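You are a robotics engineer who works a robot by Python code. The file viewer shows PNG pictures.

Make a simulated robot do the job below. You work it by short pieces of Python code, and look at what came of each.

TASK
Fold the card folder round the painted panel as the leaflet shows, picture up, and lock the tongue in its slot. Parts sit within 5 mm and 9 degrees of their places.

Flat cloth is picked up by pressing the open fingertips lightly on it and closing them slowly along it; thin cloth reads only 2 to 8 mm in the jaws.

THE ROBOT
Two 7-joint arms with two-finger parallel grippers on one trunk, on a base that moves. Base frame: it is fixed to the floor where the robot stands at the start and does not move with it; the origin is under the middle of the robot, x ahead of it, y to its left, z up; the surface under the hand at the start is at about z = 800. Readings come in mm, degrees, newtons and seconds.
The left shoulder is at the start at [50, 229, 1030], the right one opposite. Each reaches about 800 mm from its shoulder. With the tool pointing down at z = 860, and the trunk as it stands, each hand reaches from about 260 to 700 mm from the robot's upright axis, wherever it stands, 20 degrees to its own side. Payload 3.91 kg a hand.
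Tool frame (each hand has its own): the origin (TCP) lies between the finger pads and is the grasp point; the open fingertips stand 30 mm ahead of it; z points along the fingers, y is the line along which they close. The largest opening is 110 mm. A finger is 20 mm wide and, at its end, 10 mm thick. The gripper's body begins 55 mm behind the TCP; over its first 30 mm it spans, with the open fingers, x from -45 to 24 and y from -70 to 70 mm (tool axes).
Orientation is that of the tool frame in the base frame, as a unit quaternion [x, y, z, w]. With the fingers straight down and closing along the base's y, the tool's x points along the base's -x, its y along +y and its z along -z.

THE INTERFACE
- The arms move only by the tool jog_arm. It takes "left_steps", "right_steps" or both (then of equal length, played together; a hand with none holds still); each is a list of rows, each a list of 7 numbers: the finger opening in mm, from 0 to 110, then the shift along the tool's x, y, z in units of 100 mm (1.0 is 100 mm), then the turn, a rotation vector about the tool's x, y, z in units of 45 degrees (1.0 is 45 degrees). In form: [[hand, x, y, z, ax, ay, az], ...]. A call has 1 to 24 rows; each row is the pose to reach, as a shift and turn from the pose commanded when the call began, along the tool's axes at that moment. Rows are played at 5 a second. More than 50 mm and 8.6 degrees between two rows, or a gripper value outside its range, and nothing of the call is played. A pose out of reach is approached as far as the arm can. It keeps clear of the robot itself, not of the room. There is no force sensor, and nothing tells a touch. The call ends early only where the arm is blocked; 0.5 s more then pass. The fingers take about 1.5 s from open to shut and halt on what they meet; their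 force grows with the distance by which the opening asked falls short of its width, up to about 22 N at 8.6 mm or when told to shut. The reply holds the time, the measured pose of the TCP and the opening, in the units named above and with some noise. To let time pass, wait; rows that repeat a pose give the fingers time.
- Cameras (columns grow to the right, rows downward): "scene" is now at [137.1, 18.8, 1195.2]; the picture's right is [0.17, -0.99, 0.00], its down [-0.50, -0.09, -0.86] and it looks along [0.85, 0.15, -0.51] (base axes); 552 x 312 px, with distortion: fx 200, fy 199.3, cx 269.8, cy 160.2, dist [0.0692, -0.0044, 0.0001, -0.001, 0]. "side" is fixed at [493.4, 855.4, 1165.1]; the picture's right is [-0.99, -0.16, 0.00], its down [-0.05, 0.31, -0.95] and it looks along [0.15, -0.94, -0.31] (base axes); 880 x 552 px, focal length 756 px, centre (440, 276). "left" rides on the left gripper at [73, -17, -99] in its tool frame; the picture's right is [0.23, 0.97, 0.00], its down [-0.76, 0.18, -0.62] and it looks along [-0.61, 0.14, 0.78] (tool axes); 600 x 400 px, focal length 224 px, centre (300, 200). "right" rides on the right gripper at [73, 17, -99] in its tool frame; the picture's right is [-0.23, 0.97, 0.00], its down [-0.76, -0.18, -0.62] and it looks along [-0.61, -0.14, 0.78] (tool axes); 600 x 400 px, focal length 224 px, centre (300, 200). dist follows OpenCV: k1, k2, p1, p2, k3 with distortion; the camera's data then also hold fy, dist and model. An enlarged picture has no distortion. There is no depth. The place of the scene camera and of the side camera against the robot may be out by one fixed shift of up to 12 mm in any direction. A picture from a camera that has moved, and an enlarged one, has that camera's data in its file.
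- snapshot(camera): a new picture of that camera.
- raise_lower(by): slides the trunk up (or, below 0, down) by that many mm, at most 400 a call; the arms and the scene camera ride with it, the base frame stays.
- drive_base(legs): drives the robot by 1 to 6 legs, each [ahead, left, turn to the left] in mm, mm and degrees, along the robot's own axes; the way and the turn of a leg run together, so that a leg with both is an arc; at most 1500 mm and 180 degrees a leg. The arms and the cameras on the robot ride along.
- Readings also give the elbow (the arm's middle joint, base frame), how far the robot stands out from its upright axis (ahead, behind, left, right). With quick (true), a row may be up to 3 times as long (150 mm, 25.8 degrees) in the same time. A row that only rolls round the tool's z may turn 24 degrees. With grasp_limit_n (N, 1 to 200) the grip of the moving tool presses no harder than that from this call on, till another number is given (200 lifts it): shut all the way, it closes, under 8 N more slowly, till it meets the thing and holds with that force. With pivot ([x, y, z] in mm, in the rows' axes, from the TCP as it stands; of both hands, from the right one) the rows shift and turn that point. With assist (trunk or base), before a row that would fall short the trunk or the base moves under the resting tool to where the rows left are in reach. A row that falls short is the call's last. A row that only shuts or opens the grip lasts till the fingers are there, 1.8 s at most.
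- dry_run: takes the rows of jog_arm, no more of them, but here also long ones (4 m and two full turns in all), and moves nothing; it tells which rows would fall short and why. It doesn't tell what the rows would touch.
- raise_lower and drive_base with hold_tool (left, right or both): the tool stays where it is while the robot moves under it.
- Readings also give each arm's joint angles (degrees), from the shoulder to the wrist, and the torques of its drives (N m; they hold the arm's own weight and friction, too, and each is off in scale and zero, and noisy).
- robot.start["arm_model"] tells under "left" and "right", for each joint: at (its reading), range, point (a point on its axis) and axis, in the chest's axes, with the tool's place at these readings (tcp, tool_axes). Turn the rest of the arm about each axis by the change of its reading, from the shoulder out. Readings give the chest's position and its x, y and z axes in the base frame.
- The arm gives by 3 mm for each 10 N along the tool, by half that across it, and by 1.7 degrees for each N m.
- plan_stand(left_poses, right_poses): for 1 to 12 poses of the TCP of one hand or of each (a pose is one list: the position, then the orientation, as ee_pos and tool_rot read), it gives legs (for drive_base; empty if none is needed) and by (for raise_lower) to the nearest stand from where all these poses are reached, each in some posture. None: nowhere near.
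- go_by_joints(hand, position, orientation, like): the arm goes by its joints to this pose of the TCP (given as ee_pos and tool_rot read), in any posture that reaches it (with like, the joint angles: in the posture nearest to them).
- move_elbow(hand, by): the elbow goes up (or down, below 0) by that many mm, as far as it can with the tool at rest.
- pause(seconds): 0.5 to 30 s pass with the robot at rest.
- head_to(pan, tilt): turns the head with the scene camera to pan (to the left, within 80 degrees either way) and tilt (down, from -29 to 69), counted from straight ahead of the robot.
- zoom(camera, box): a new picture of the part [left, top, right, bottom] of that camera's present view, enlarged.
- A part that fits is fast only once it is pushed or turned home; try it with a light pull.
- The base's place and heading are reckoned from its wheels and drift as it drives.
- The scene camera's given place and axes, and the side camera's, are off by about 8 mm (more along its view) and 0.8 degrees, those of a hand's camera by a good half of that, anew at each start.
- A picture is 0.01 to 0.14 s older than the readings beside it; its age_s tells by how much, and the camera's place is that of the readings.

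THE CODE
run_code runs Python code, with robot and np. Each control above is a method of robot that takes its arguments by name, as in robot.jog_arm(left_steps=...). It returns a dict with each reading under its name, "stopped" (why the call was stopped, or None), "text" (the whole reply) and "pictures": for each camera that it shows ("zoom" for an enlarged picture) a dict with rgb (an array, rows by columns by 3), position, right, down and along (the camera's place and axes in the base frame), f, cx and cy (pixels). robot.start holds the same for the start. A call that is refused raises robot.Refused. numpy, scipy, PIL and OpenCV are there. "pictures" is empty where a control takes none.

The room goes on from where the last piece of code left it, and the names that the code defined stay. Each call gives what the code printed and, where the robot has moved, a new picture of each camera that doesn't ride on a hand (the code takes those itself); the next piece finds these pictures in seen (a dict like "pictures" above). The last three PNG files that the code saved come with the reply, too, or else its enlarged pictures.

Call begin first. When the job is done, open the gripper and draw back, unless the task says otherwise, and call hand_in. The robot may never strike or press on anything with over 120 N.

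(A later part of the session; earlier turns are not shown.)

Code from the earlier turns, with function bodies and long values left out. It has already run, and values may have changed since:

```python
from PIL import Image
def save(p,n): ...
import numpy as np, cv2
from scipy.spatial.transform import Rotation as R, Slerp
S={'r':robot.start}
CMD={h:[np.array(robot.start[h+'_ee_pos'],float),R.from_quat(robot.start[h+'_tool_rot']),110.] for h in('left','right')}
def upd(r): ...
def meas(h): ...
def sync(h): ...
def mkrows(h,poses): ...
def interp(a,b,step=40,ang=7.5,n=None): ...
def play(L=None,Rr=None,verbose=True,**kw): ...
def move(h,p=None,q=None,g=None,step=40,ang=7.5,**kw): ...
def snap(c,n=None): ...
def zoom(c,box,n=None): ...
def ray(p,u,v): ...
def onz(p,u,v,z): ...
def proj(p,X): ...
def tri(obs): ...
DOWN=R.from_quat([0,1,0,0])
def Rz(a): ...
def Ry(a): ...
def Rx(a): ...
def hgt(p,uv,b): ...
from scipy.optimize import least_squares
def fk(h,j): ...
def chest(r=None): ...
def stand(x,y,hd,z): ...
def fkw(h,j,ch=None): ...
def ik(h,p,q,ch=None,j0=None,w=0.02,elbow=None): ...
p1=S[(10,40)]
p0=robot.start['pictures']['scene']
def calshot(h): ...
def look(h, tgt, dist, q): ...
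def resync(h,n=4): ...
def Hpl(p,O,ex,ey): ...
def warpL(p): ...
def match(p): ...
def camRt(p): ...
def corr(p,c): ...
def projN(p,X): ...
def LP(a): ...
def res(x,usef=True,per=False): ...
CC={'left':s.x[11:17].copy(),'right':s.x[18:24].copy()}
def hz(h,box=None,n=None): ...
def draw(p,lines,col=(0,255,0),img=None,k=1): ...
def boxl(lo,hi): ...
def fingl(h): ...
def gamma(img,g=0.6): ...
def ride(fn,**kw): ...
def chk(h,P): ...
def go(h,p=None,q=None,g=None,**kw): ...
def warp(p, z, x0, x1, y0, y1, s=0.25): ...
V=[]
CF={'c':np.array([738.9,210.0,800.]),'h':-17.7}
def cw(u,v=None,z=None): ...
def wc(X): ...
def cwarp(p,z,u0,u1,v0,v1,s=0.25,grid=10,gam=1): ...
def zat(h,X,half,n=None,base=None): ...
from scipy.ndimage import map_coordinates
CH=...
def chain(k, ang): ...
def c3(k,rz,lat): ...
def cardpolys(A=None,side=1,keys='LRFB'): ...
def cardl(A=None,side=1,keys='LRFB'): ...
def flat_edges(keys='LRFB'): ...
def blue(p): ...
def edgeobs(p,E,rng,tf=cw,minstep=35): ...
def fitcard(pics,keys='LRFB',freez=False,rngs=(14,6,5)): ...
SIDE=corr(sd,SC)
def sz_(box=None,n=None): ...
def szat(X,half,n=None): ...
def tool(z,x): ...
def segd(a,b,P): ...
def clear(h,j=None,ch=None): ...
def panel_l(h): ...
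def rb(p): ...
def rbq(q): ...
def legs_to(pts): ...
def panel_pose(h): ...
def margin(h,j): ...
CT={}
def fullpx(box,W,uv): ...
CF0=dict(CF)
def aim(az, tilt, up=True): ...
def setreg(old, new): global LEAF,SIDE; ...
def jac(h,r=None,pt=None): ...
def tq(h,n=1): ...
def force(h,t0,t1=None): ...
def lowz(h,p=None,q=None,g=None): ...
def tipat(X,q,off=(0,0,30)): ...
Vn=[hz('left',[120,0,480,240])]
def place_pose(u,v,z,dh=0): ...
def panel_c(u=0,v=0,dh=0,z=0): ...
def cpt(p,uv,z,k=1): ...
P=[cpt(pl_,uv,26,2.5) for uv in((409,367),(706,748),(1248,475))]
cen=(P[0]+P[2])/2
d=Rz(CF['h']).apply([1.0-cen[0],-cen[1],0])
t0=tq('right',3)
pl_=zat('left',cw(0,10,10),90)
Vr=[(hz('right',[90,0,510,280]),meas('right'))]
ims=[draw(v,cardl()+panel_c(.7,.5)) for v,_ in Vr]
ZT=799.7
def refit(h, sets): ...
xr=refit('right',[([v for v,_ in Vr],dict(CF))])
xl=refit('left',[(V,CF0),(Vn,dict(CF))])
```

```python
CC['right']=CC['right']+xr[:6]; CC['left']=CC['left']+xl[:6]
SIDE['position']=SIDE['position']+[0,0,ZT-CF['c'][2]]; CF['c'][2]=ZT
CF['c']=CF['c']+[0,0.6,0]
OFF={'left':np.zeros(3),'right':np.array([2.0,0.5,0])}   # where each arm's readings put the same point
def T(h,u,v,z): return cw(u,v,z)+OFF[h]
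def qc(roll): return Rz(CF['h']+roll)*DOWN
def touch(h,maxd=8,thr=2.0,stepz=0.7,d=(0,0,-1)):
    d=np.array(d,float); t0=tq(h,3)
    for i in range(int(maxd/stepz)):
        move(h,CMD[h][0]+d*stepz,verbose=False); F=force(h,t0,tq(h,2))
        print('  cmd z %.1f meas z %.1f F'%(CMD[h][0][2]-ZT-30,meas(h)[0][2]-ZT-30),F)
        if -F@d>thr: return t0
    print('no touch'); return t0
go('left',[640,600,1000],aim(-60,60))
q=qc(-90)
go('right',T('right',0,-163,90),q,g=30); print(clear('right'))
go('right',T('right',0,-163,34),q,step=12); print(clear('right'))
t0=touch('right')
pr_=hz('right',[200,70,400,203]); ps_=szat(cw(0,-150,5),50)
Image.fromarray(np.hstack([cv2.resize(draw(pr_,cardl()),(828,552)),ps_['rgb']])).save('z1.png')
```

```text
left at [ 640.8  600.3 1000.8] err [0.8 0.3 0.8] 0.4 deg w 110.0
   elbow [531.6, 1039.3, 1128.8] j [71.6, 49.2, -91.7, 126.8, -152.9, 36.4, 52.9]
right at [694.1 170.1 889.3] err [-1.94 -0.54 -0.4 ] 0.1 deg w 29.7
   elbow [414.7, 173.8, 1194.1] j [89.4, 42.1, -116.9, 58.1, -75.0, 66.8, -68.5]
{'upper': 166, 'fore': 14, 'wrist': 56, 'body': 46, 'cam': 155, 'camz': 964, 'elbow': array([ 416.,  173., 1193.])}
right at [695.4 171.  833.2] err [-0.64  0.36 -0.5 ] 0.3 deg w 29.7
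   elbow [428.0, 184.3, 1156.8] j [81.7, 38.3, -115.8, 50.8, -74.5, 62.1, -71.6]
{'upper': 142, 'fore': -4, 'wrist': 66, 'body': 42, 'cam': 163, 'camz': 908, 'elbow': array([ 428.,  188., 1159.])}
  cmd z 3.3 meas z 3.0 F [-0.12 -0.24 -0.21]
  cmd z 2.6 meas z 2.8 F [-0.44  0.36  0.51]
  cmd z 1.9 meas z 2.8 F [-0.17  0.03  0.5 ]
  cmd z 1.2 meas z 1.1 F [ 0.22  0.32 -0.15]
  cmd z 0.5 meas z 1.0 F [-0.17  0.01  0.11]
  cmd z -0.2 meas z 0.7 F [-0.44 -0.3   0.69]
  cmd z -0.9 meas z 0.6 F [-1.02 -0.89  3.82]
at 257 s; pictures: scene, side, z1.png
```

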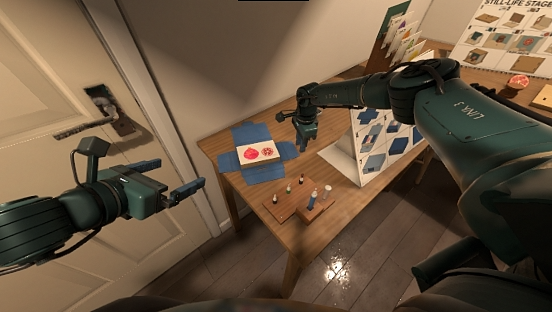

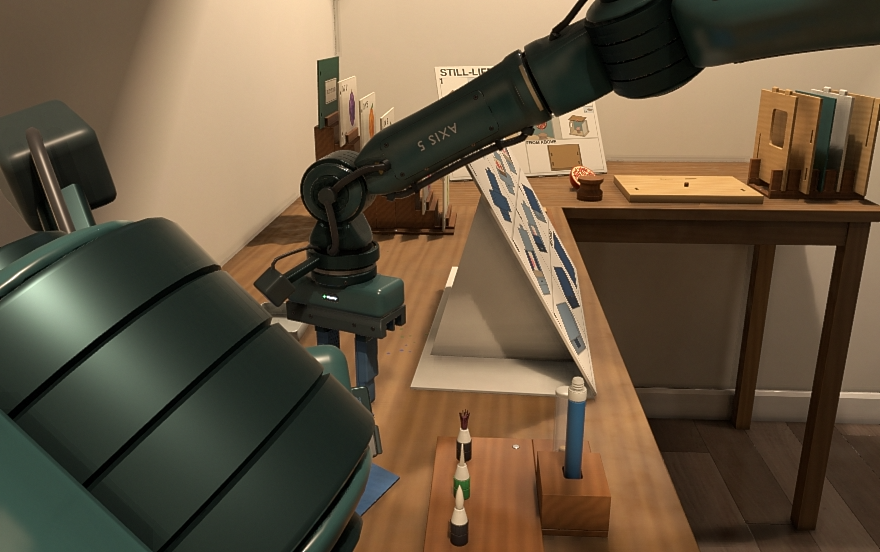

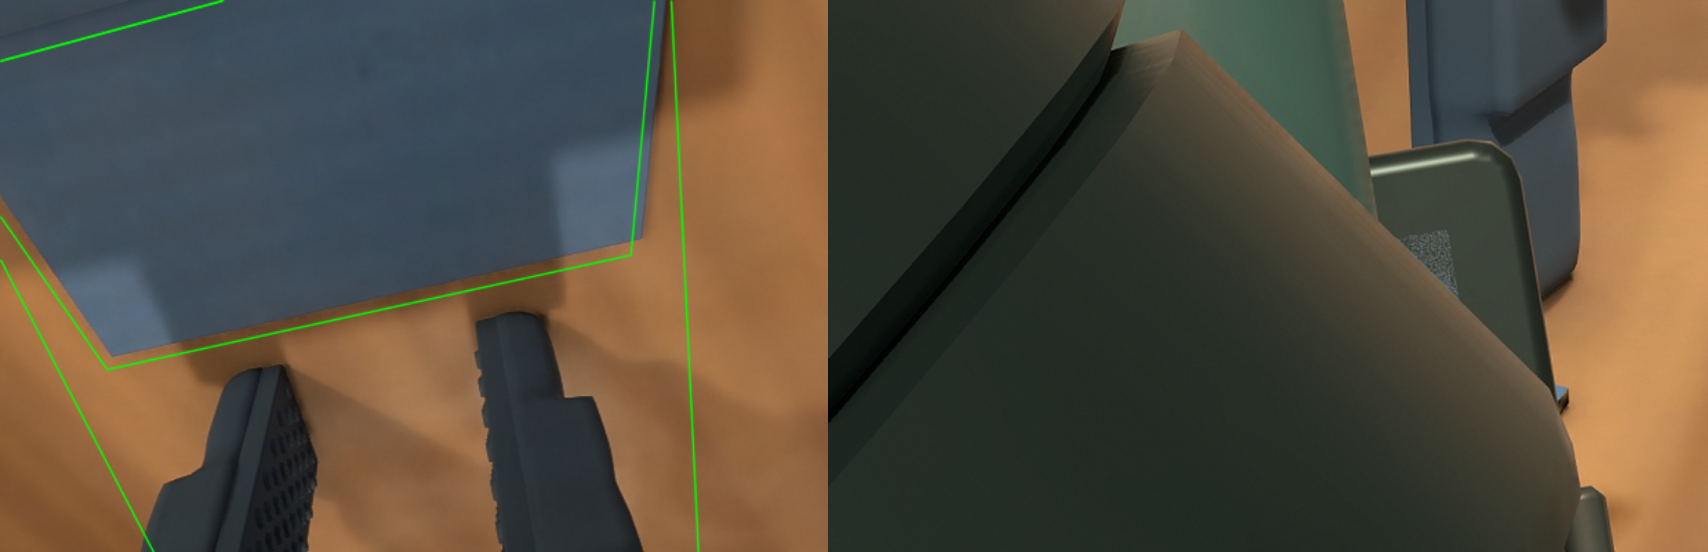

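```python
go('left',rb([400,330,1000]),rbq(aim(0,30)))
p=sz_([400,80,640,230]); 
s0=robot.start['pictures']['side']['rgb']; s1=snap('side')['rgb']
for nm,(a,b,c,d) in dict(face=(500,200,590,380),foot=(410,350,540,395)).items():
    print(nm,cv2.phaseCorrelate(cv2.cvtColor(s0[b:d,a:c],cv2.COLOR_RGB2GRAY).astype(float),cv2.cvtColor(s1[b:d,a:c],cv2.COLOR_RGB2GRAY).astype(float)))
ph=zoom('scene',[320,60,420,130])
Image.fromarray(np.hstack([p['rgb'],cv2.resize(ph['rgb'],(976,552))])).save('z1.png')
```

```text
left at [654.4 896.1 997.2] err [ 1.87 -1.   -2.8 ] 0.2 deg w 110.0
   elbow [384.3, 1155.3, 1193.9] j [74.6, 85.9, -84.0, 133.1, -121.2, 64.7, 54.4]
face ((0.03876139637085885, -0.0046054355008067205), 0.9764612940286354)
foot ((0.5194792826944195, 0.532445014154451), 1.0122901817953713)
at 259 s; pictures: scene, side, z1.png
```

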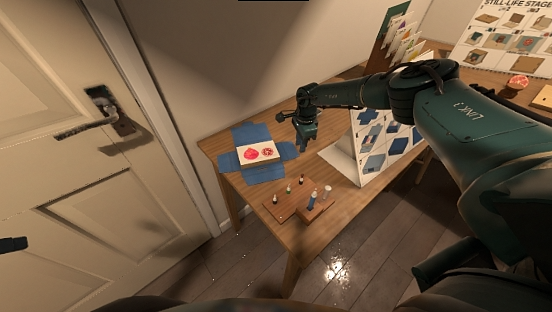

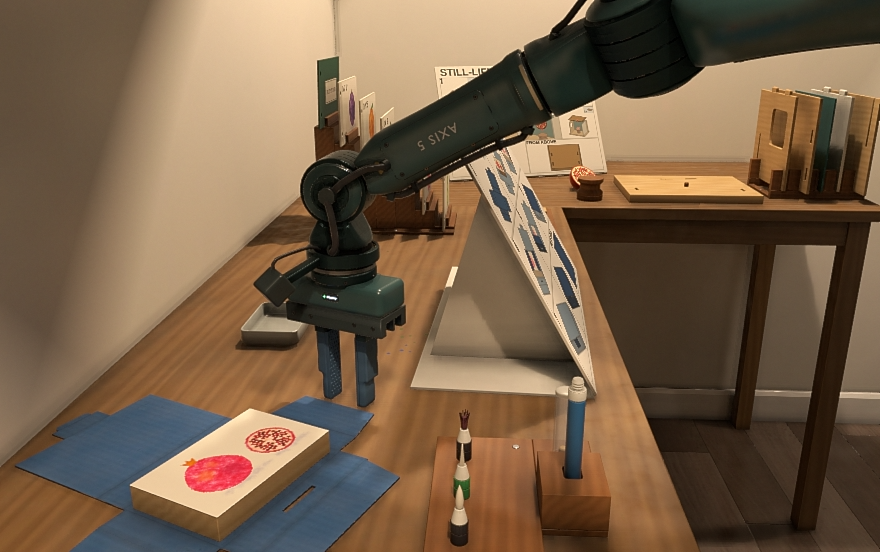

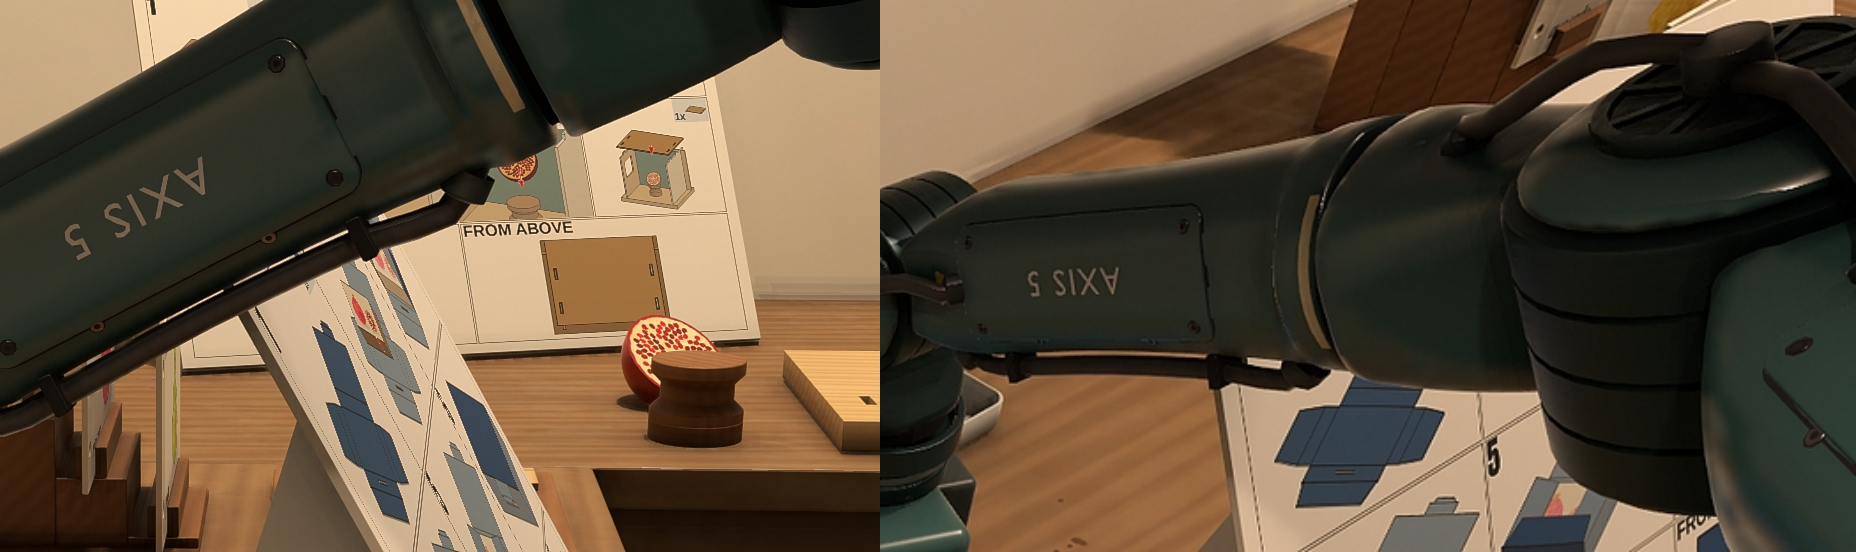

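```python
move('right',CMD['right'][0]+[0,0,4]+Rz(CF['h']).apply([0,3,0]))
r=upd(robot.move_elbow(hand='right',by=30)); print(r['text'][:0],r['right_elbow'],clear('right'),meas('right')[0]-CMD['right'][0])
t0=touch('right',thr=1.5,stepz=0.5)
print(wc(meas('right')[0]-OFF['right']),wc(CMD['right'][0]-OFF['right']))
def two(h,X,half=50,box=(200,70,400,203),n='z1.png',lines=None):
    a=hz(h,box); b=szat(X,half)
    A=cv2.resize(gamma(a['rgb'],.8),(828,552)) if lines is None else draw(a,lines,k=1.38)
    Image.fromarray(np.hstack([A[:552],gamma(b['rgb'],.8) if lines is None else draw(b,lines)])).save(n); return a,b
a,b=two('right',cw(0,-140,5))
```

```text
right at [695.7 173.6 833.5] err [-1.28  0.11  0.7 ] 0.3 deg w 29.8
 [448.8, 205.5, 1186.9] {'upper': 148, 'fore': 6, 'wrist': 66, 'body': 44, 'cam': 165, 'camz': 910, 'elbow': array([ 445.,  203., 1188.])} [-0.98 -0.09  0.3 ]
  cmd z 2.6 meas z 4.0 F [-0.58 -0.12 -0.35]
  cmd z 2.1 meas z 3.6 F [ 0.01 -0.2  -0.44]
  cmd z 1.6 meas z 2.7 F [ 0.04 -0.41  0.52]
  cmd z 1.1 meas z 2.3 F [ 0.12 -0.61 -0.04]
  cmd z 0.6 meas z 0.9 F [-0.28 -0.46  1.75]
[  -0.08 -160.64   30.9 ] [   0.  -160.    30.6]
at 267 s; pictures: scene, side, z1.png
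```

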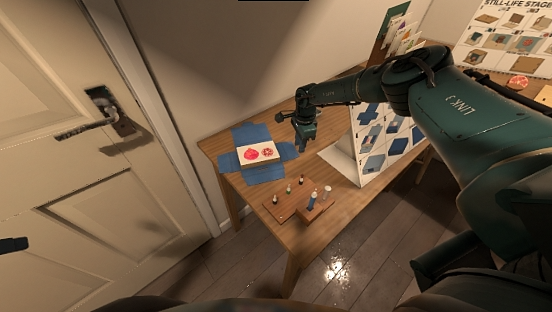

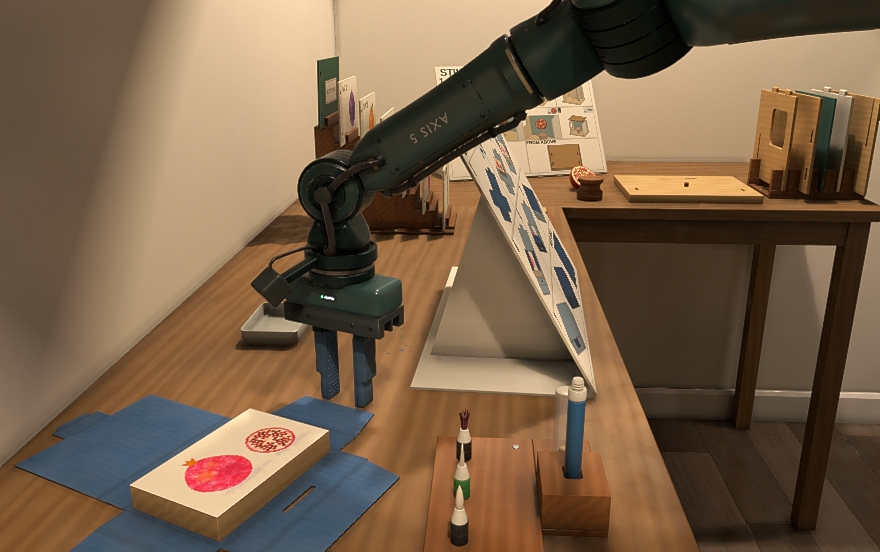

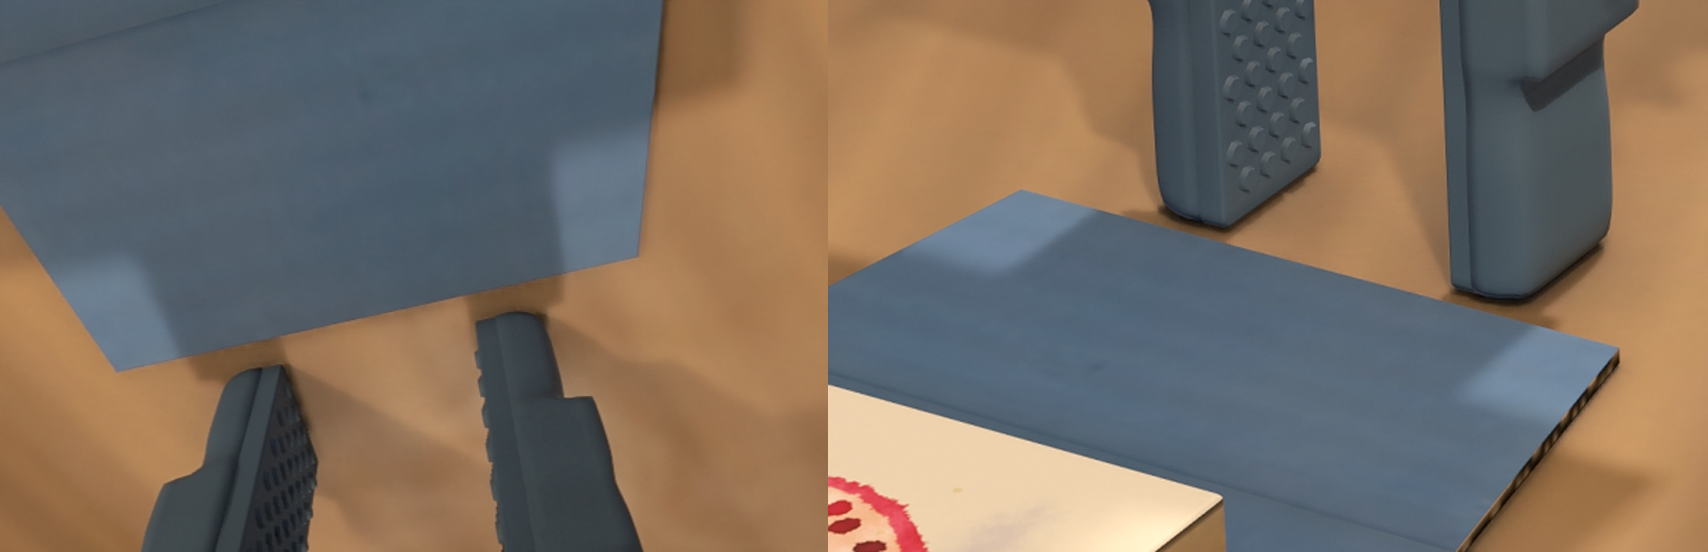

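```python
def cd(u,v,z): return Rz(CF['h']).apply([u,v,z])
def shift(a,b,box):
    g=lambda p:cv2.cvtColor(p['rgb'][box[1]:box[3],box[0]:box[2]],cv2.COLOR_RGB2GRAY).astype(np.float32)
    M=np.eye(2,3,dtype=np.float32); cc,M=cv2.findTransformECC(g(a),g(b),M,cv2.MOTION_TRANSLATION); return M[:,2]
bx=[200,380,400,505]; s0=sz_(bx)
for i in range(5):
    move('right',CMD['right'][0]+cd(0,1.5,-0.05),verbose=False); s1=sz_(bx)
    print(wc(meas('right')[0]-OFF['right']),force('right',t0),'panel px',shift(s0,s1,(200,120,600,400)))
a,b=two('right',cw(0,-140,5))
```

```text
[  -0.65 -159.25   30.5 ] [-0.04 -0.3   0.3 ] panel px [0. 0.]
[   0.05 -157.86   29.7 ] [ 0.21 -0.54  0.11] panel px [0.   0.01]
[  -1.   -157.26   30.9 ] [0.12 0.2  1.09] panel px [0.   0.01]
[  -1.47 -155.2    30.2 ] [ 0.17 -0.25  0.07] panel px [-2.68  3.34]
[   0.56 -154.32   30.5 ] [ 0.27 -1.07  0.51] panel px [-3.35  3.69]
at 270 s; pictures: scene, side, z1.png
```

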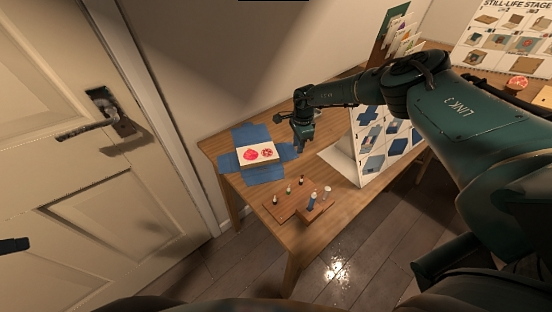

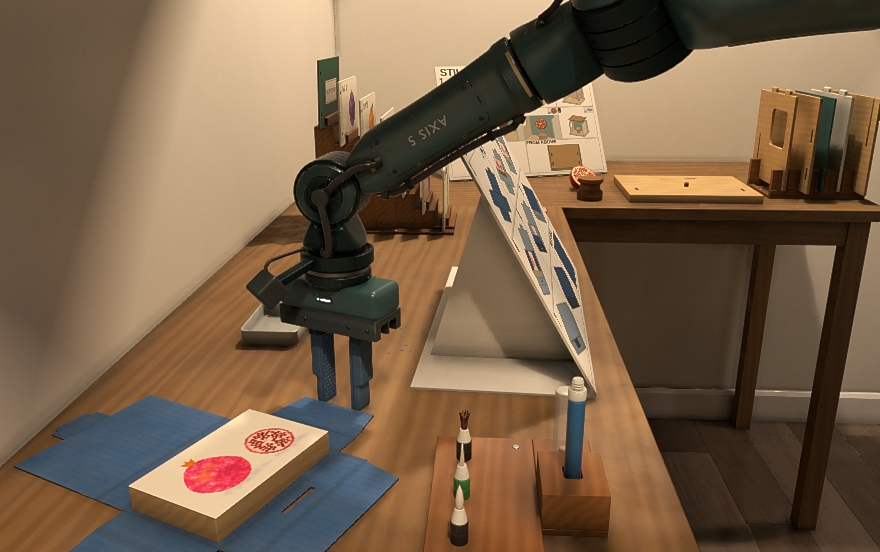

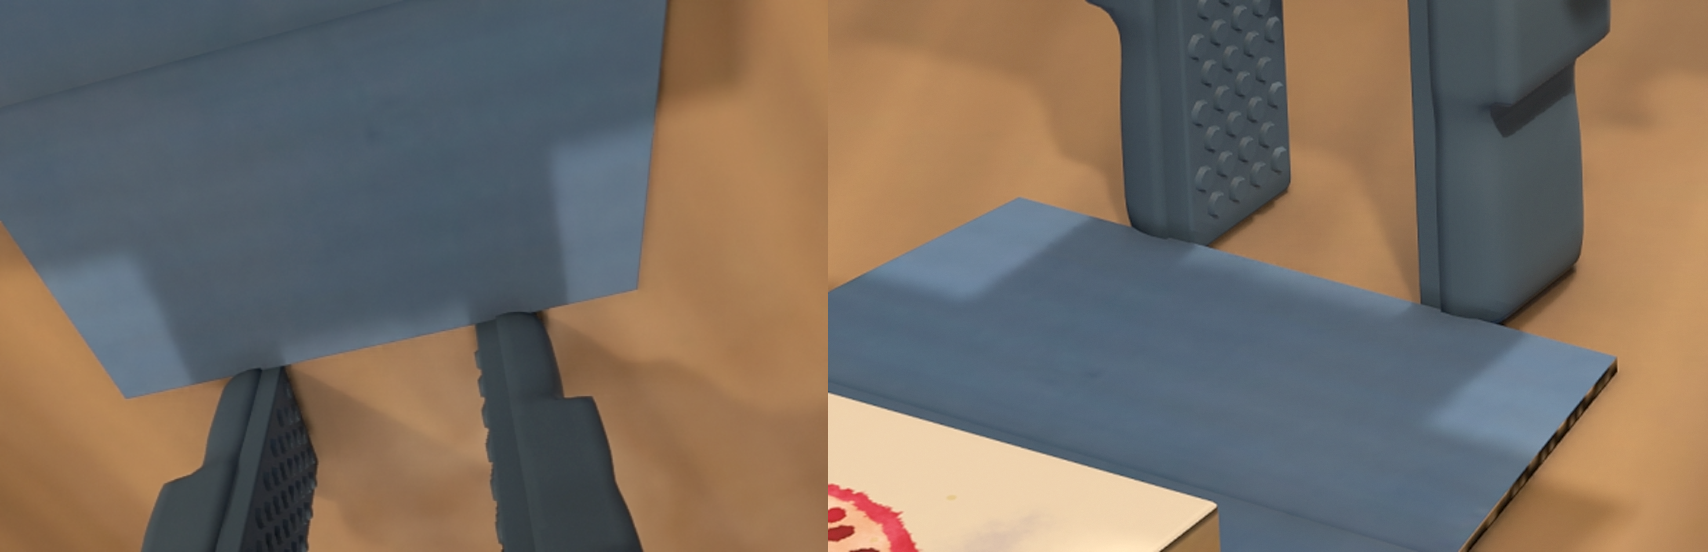

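```python
c=CMD['right']; P=[(c[0]+cd(0,v,z),c[1],c[2]) for v,z in((1.5,0.5),(3,3),(4.5,6.5),(6,10))]
play(None,P); s1=sz_(bx)
print(wc(meas('right')[0]-OFF['right']),force('right',t0),'panel px',shift(s0,s1,(200,120,600,400)))
a,b=two('right',cw(0,-130,5))
```

```text
right at [700.  185.4 840.1] err [-1.23 -0.9   0.05] 0.3 deg w 29.8
[  -0.89 -147.74   40.4 ] [ 0.67 -0.77 -1.26] panel px [-9.84  9.38]
at 271 s; pictures: scene, side, z1.png
```

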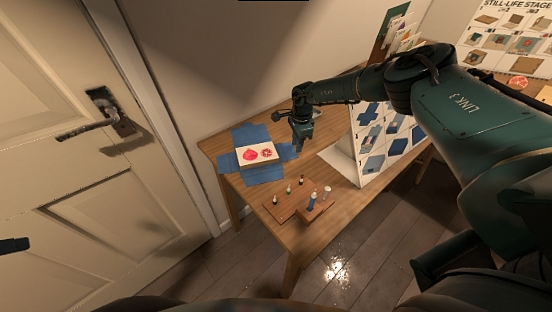

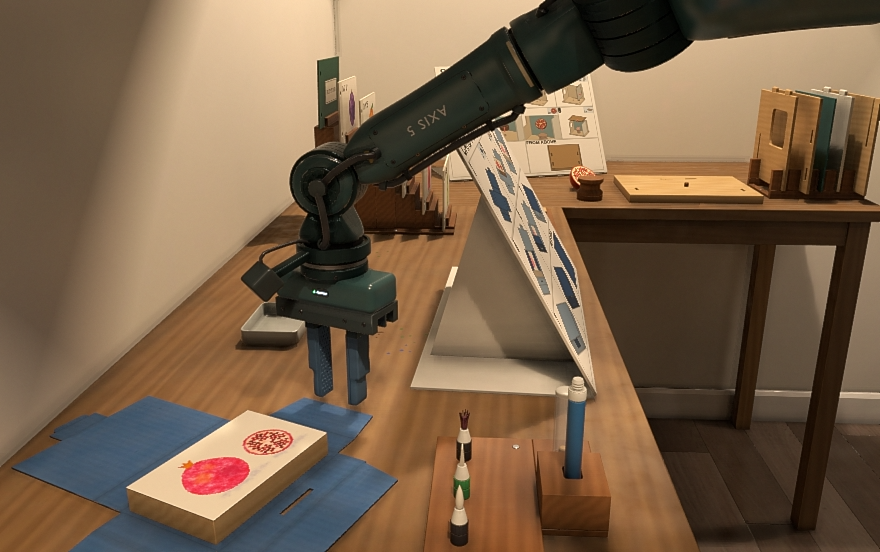

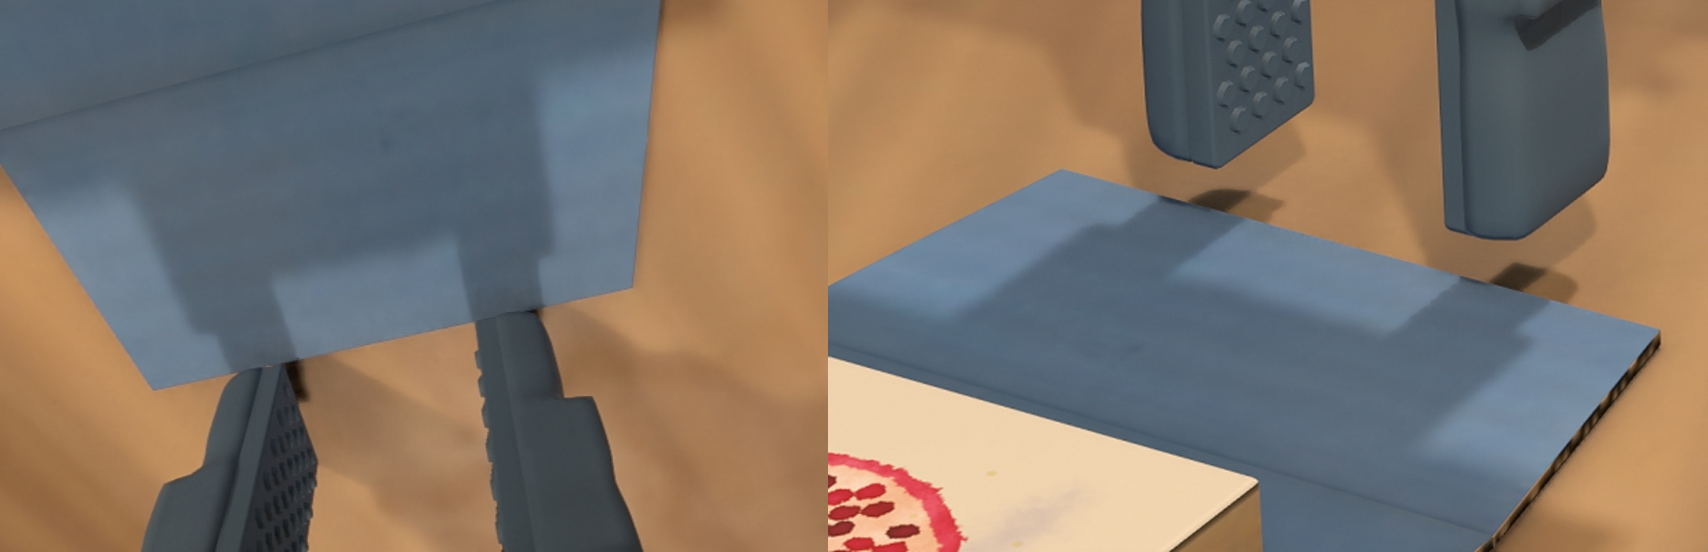

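```python
p=szat(cw(20,0,0),250); fitcard([p],rngs=(14,6,5))
go('right',T('right',0,-128,42),qc(-90),g=106); print(clear('right'))
go('right',T('right',0,-128,33.5),step=4)
t0=touch('right',thr=1.5,stepz=0.5)
a,b=two('right',cw(0,-125,5),70,(150,50,450,250))
```

```text
card [746.12 327.88 799.7 ] -18.39 n 187 med 0.17421865553317903
right at [705.3 204.5 841.6] err [-2.43 -2.42 -0.1 ] 0.3 deg w 106.0
   elbow [446.7, 204.8, 1180.4] j [86.5, 34.0, -125.5, 53.5, -67.9, 58.7, -67.4]
{'upper': 145, 'fore': 27, 'wrist': 86, 'body': 77, 'cam': 195, 'camz': 917, 'elbow': array([ 444.,  204., 1181.])}
right at [706.1 205.8 833.5] err [-1.63 -1.12  0.3 ] 0.3 deg w 106.0
   elbow [447.8, 205.6, 1175.9] j [85.2, 33.2, -125.2, 52.1, -67.8, 58.2, -67.8]
  cmd z 3.0 meas z 2.2 F [-0.16 -0.35  0.55]
  cmd z 2.5 meas z 2.2 F [ 0.22 -0.24 -0.18]
  cmd z 2.0 meas z 2.2 F [-0.28 -0.14 -0.3 ]
  cmd z 1.5 meas z 2.2 F [ 0.13 -0.55  0.27]
  cmd z 1.0 meas z 0.6 F [ 0.14 -0.47  0.33]
  cmd z 0.5 meas z 0.6 F [ 0.31 -0.32 -0.06]
  cmd z 0.0 meas z 0.5 F [ 0.13 -0.56  0.5 ]
  cmd z -0.5 meas z -0.1 F [ 0.85 -1.34  2.91]
at 281 s; pictures: scene, side, z1.png
```

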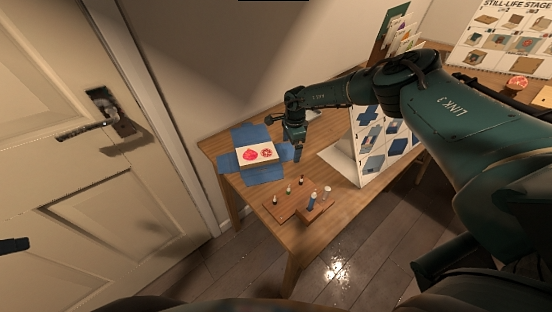

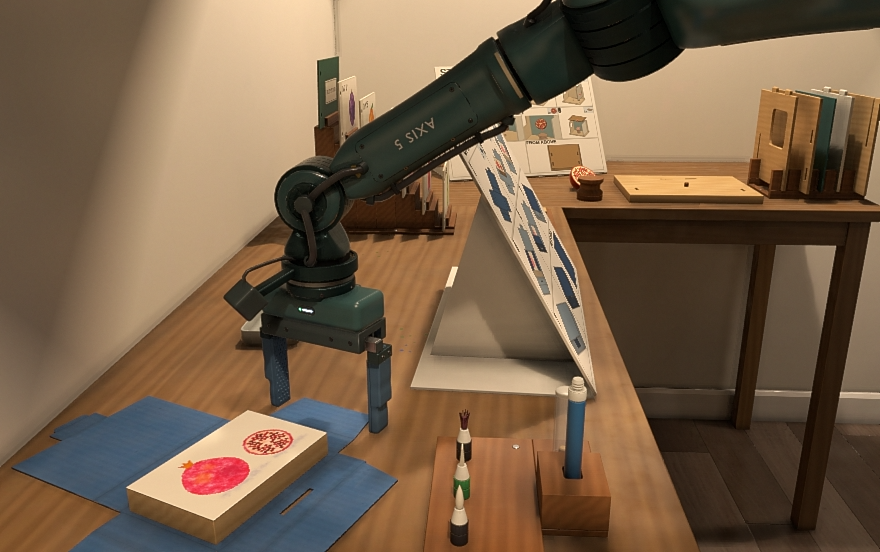

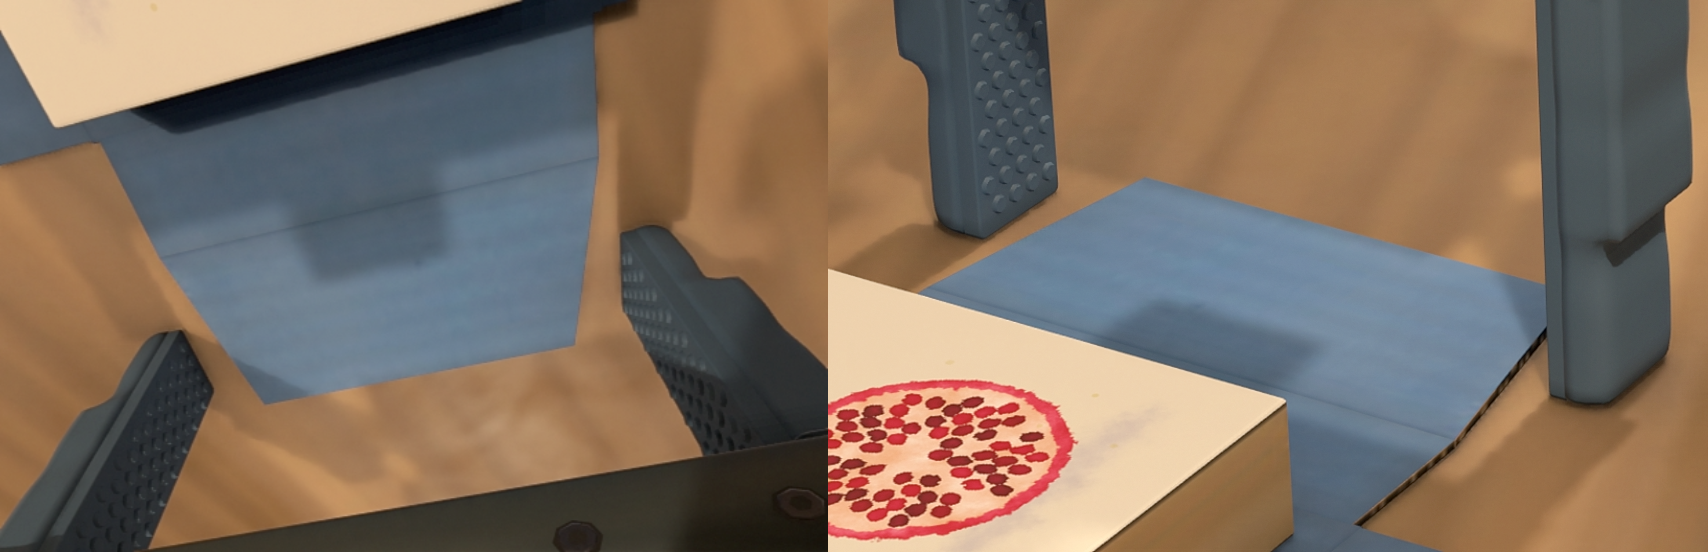

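```python
move('right',g=0,grasp_limit_n=10); upd(robot.pause(seconds=0.8)); print(S['r']['right_gripper_width'],force('right',t0))
a,b=two('right',cw(0,-125,5),70,(150,50,450,250),'z1.png')
G0=(CMD['right'][0].copy(),CMD['right'][1])
def arc(h,k,G,ang,frac,r_contact=43,g=0):
    # turn the pinched point about the base crease of chain k by ang, the tool by frac*ang
    d=np.array([*CH[k][0],0.]); ax=cd(*np.cross(d,[0,0,1])); hp=T(h,*(d*CH[k][1]+[0,0,1]))
    cp=hp+cd(*d)*r_contact; loc=G[1].inv().apply(cp-G[0])
    q=R.from_rotvec(ax*np.radians(ang*frac))*G[1]
    return (hp+R.from_rotvec(ax*np.radians(ang)).apply(cp-hp)-q.apply(loc),q,g)
play(None,[arc('right','R',G0,a_,0.5) for a_ in(3,6,9,12,15)]); print(force('right',t0),clear('right'))
a,b=two('right',cw(0,-125,5),70,(150,50,450,250),'z2.png')
```

```text
right at [705.4 207.  829.6] err [-2.33  0.08  0.4 ] 0.3 deg w 91.2
91.2 [ 0.5  -0.32  2.12]
right at [708.9 211.1 842.4] err [-0.49 -0.82  1.01] 0.2 deg w 74.1
[ 0.65 -0.2  -1.96] {'upper': 141, 'fore': 52, 'wrist': 113, 'body': 93, 'cam': 213, 'camz': 906, 'elbow': array([ 458.,  218., 1181.])}
at 286 s; pictures: scene, side, z1.png, z2.png
```

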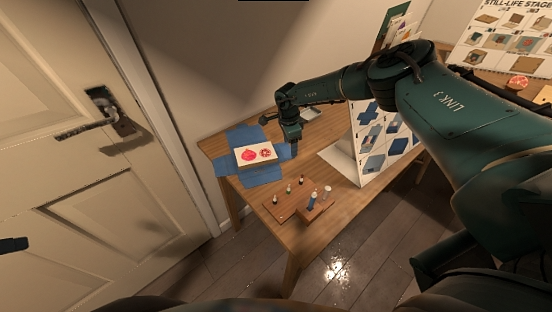

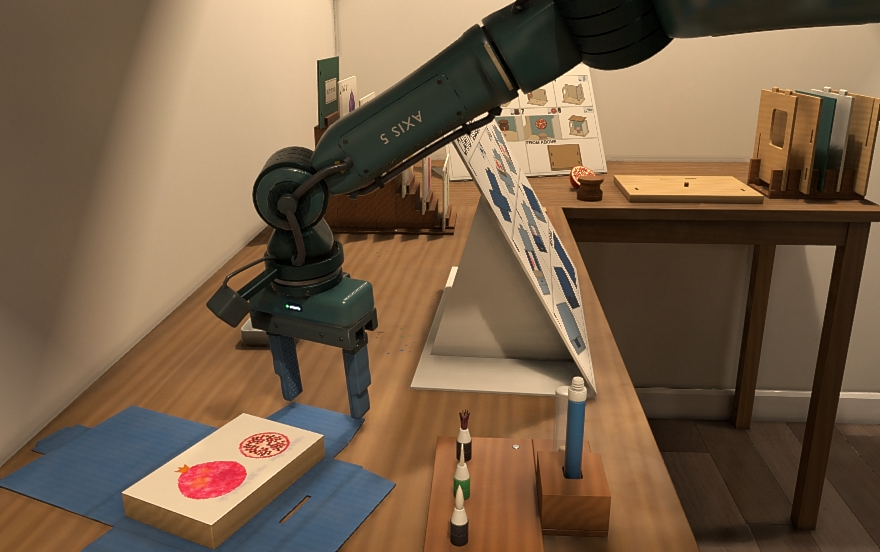

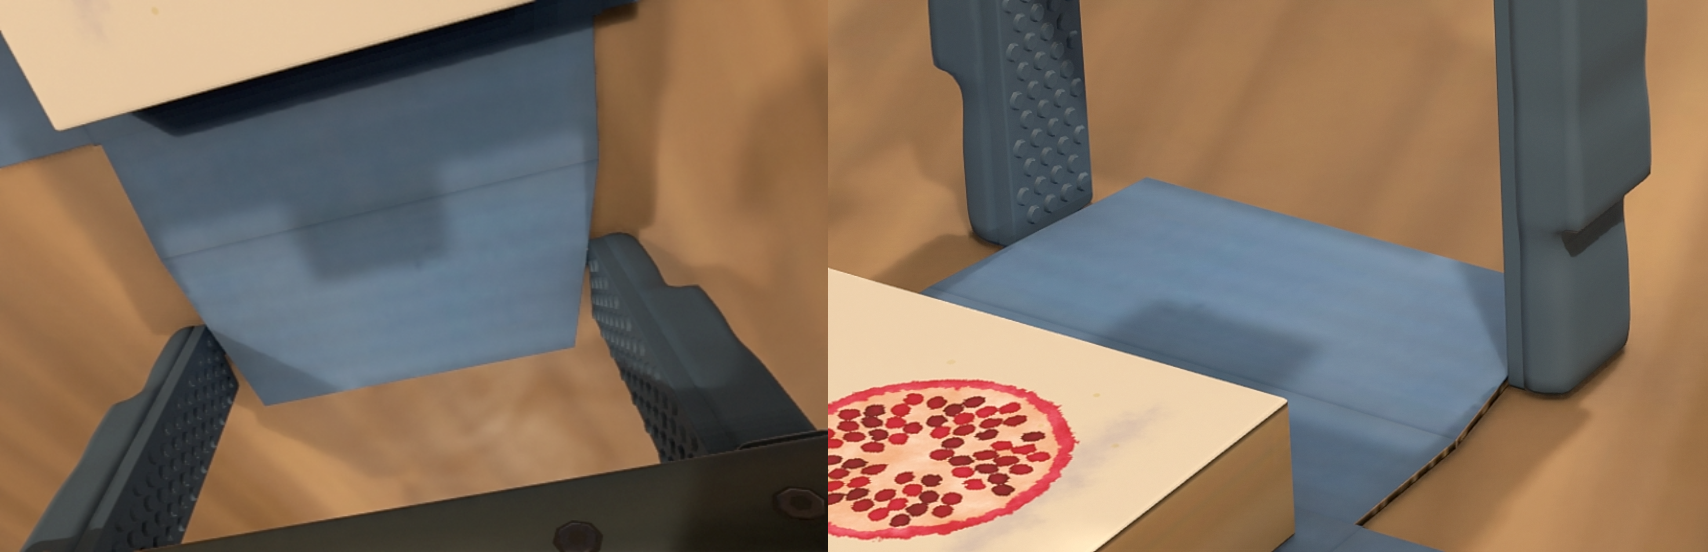

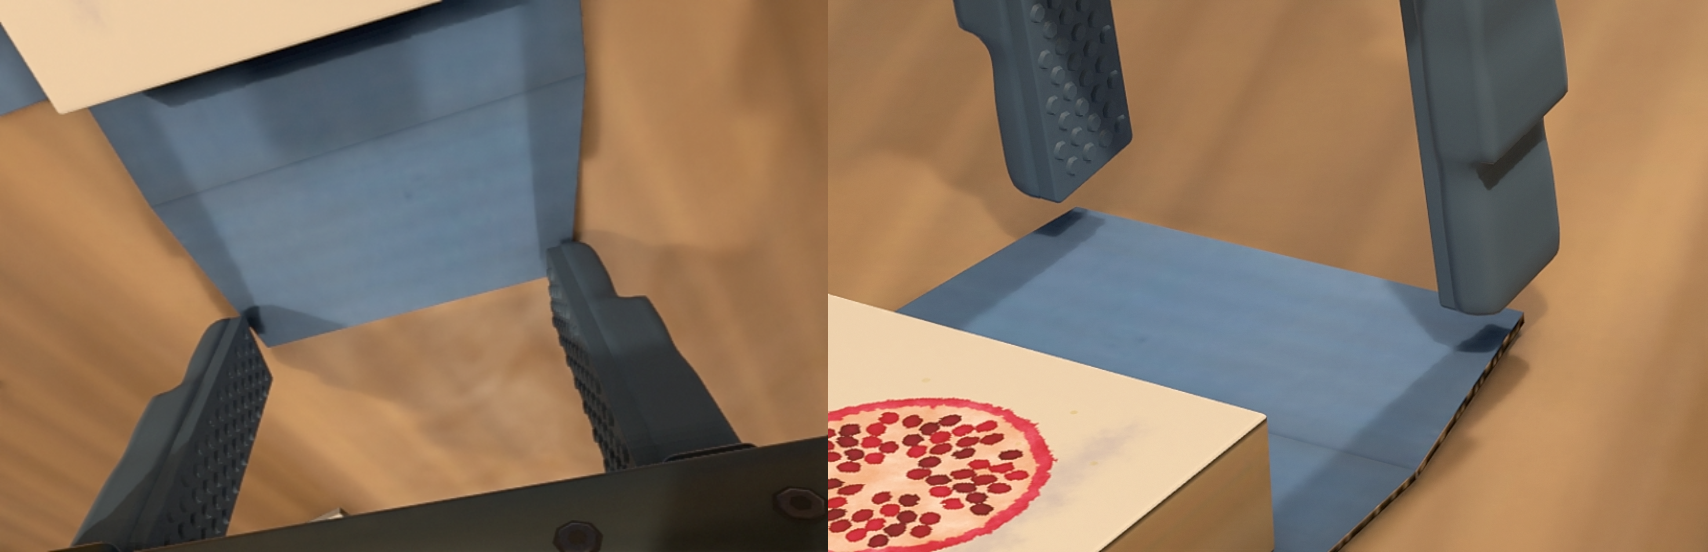

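```python
go('right',CMD['right'][0]+[0,30,90],qc(-90),g=100,grasp_limit_n=200); print(clear('right'))
CF['c']=CF['c']+cd(0,10,0); p=szat(cw(20,0,0),250); fitcard([p],rngs=(25,14,6,5))
go('right',T('right',0,40,150),qc(-90)); upd(robot.pause(seconds=0.5))
a=hz('right',[90,0,510,280])
Image.fromarray(np.hstack([draw(p,cardl()+panel_c(.7,.5)),draw(a,cardl()+panel_c(.7,.5),k=1.38)])).save('z1.png')
print(tri([(seen['scene'],57,137),(p1,196/1.5,154/1.5),(p0,102,84)]))
```

```text
right at [707.2 240.  932.8] err [-2.19 -1.92  1.41] 0.2 deg w 100.3
   elbow [432.4, 190.7, 1231.2] j [98.0, 37.4, -122.7, 67.1, -72.3, 67.5, -57.5]
{'upper': 180, 'fore': 84, 'wrist': 107, 'body': 100, 'cam': 202, 'camz': 1007, 'elbow': array([ 434.,  191., 1232.])}
card [744.85 341.18 799.7 ] -15.23 n 176 med 0.19783575644358392
right at [754.8 379.4 949.6] err [-2.55 -0.88 -0.1 ] 0.4 deg w 100.3
   elbow [490.9, 271.7, 1231.5] j [95.7, 18.9, -117.8, 59.1, -71.3, 71.2, -48.7]
(array([ 836.  ,  754.62, 1039.82]), [2.5, 13.9, 13.0])
at 291 s; pictures: scene, side, z1.png
```

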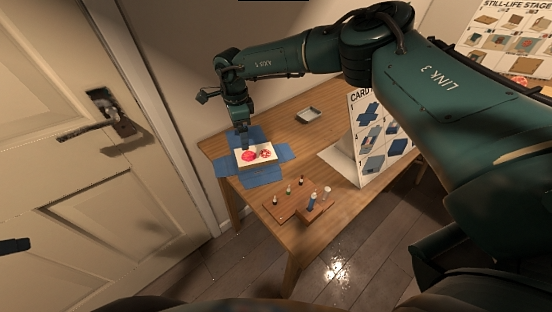

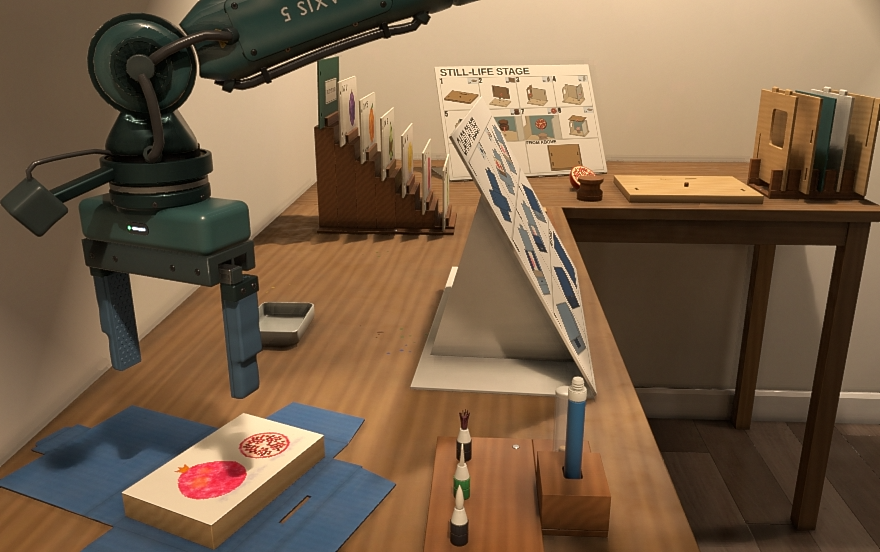

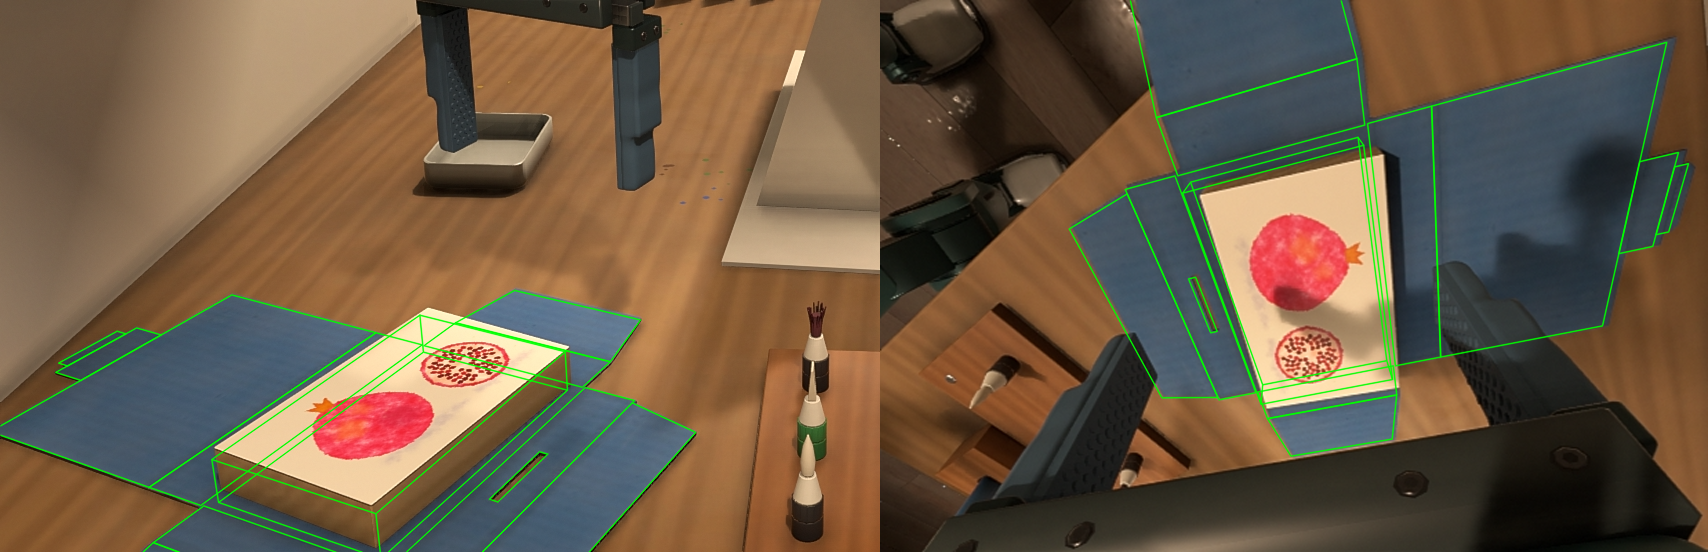

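```python
def fitpanel(p,z=24.,guess=(0.,0.,0.),tf=None,rngs=(25,10,6),sides='FBLR'):
    # top face: cream against card or wood side
    im=p['rgb'].astype(float); Bm=im[...,2]*0.5+im[...,1]*0.5; H,Wd=Bm.shape; x=np.array(guess,float)
    E={'F':((-45,66),(-45,-66)),'R':((-41,-70),(41,-70)),'B':((45,-66),(45,66)),'L':((41,70),(-41,70))}
    def W_(X,x): return cw(Rz(x[2]).apply(X)+[x[0],x[1],0])
    for rng in rngs:
        obs=[]
        for k in sides:
            a,b=[np.array([*e,z]) for e in E[k]]
            for t in np.linspace(0,1,25):
                X=a+(b-a)*t; u=projN(p,W_(X,x)); d=projN(p,W_(X+(b-a)/100,x))-u; d/=np.linalg.norm(d); n=np.array([-d[1],d[0]])
                if n@(projN(p,W_(np.array([0,0,z]),x))-u)>0: n=-n
                s_=np.arange(-rng,rng+.01,0.25); U=u+np.outer(s_,n)-0.5
                if U.min()<1 or U[:,0].max()>Wd-2 or U[:,1].max()>H-2: continue
                f=map_coordinates(Bm,[U[:,1],U[:,0]],order=1); g=f[:-6]-f[6:]; i=np.argmax(g)
                if g[i]>25: obs.append((*X,*(u+s_[i+3]*n),*n))
        o=np.array(obs)
        s=least_squares(lambda x:((projN(p,W_(o[:,:3],x))-o[:,3:5])*o[:,5:7]).sum(1),x,loss='soft_l1',f_scale=.5); x=s.x
    print('panel',x,len(o),np.median(np.abs(s.fun))); return x
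xs=fitpanel(p,guess=(2,-6,0))
keep=dict(CF); fitcard([a],rngs=(10,6,5)); print('right arm offset',CF['c']-keep['c']); xa=fitpanel(a,guess=(2,-6,0)); CF.update(keep)
```

```text
panel [ 3.98 -4.88 -1.96] 100 0.6305449759894333
card [747.69 341.5  799.7 ] -15.34 n 200 med 0.2765965245329295
right arm offset [2.85 0.32 0.  ]
panel [ 3.86 -4.99 -1.85] 100 0.7427895935927018
at 291 s; pictures: none, as the robot has not moved
```

```python
OFF['right']=np.array([2.5,0.5,0])
def settle(h,p,q=None,n=2,tol=0.8,**kw):
    # reach p by the readings: the commanded pose takes up the steady error
    move(h,p,q,verbose=False,**kw)
    for i in range(n):
        e=np.array(p)-meas(h)[0]
        if np.linalg.norm(e)<tol: break
        move(h,CMD[h][0]+e*0.7,verbose=False)
    print(h,'settled',np.array(p)-meas(h)[0])
go('right',T('right',3.9,-5,75),qc(-90-1.9),g=104)
settle('right',T('right',3.9,-5,37),step=10)
move('right',g=95); move('right',g=0); upd(robot.pause(seconds=0.5))
p=szat(cw(20,0,0),250); fitcard([p],rngs=(8,5)); xs=fitpanel(p,guess=xs)
move('right',CMD['right'][0]+[0,0,3])
move('right',CMD['right'][0]+cd(0.8-xs[0],-xs[1],0),Rz(-xs[2])*CMD['right'][1],step=2)
t0=touch('right',thr=2.0,stepz=0.7)
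p=szat(cw(20,0,0),250); fitcard([p],rngs=(8,5)); xs=fitpanel(p)
Image.fromarray(draw(p,cardl()+panel_c(*xs))).save('z1.png')
```

```text
right at [746.1 334.3 873. ] err [-3.7  -1.53 -1.7 ] 0.2 deg w 104.2
   elbow [484.6, 260.1, 1191.9] j [87.9, 21.7, -120.0, 55.1, -72.9, 63.8, -52.9]
right settled [ 1.6  -0.87 -1.6 ]
right at [748.2 336.6 838.2] err [-2.22  0.02  0.73] 0.1 deg w 95.4
right at [748.2 336.6 838.3] err [-2.22  0.02  0.83] 0.1 deg w 89.3
card [744.84 341.18 799.7 ] -15.23 n 158 med 0.2302114141972368
panel [ 3.68 -4.8  -1.86] 84 0.5529213857470983
right at [748.5 335.4 840. ] err [-1.92 -1.18 -0.47] 0.0 deg w 89.3
right at [747.2 340.4 841. ] err [-1.7  -1.57  0.53] 0.3 deg w 89.3
  cmd z 10.1 meas z 9.8 F [-0.63 -0.35  0.35]
  cmd z 9.4 meas z 9.6 F [-0.28 -0.14  0.07]
  cmd z 8.7 meas z 9.0 F [-0.76 -0.06  0.94]
  cmd z 8.0 meas z 9.6 F [-0.34 -0.16  0.4 ]
  cmd z 7.3 meas z 9.4 F [-0.15 -0.61  2.33]
card [744.86 341.19 799.7 ] -15.23 n 159 med 0.22192856087904636
panel [ 0.79 -0.3   0.22] 86 0.5543608059619931
at 304 s; pictures: scene, side, z1.png
```

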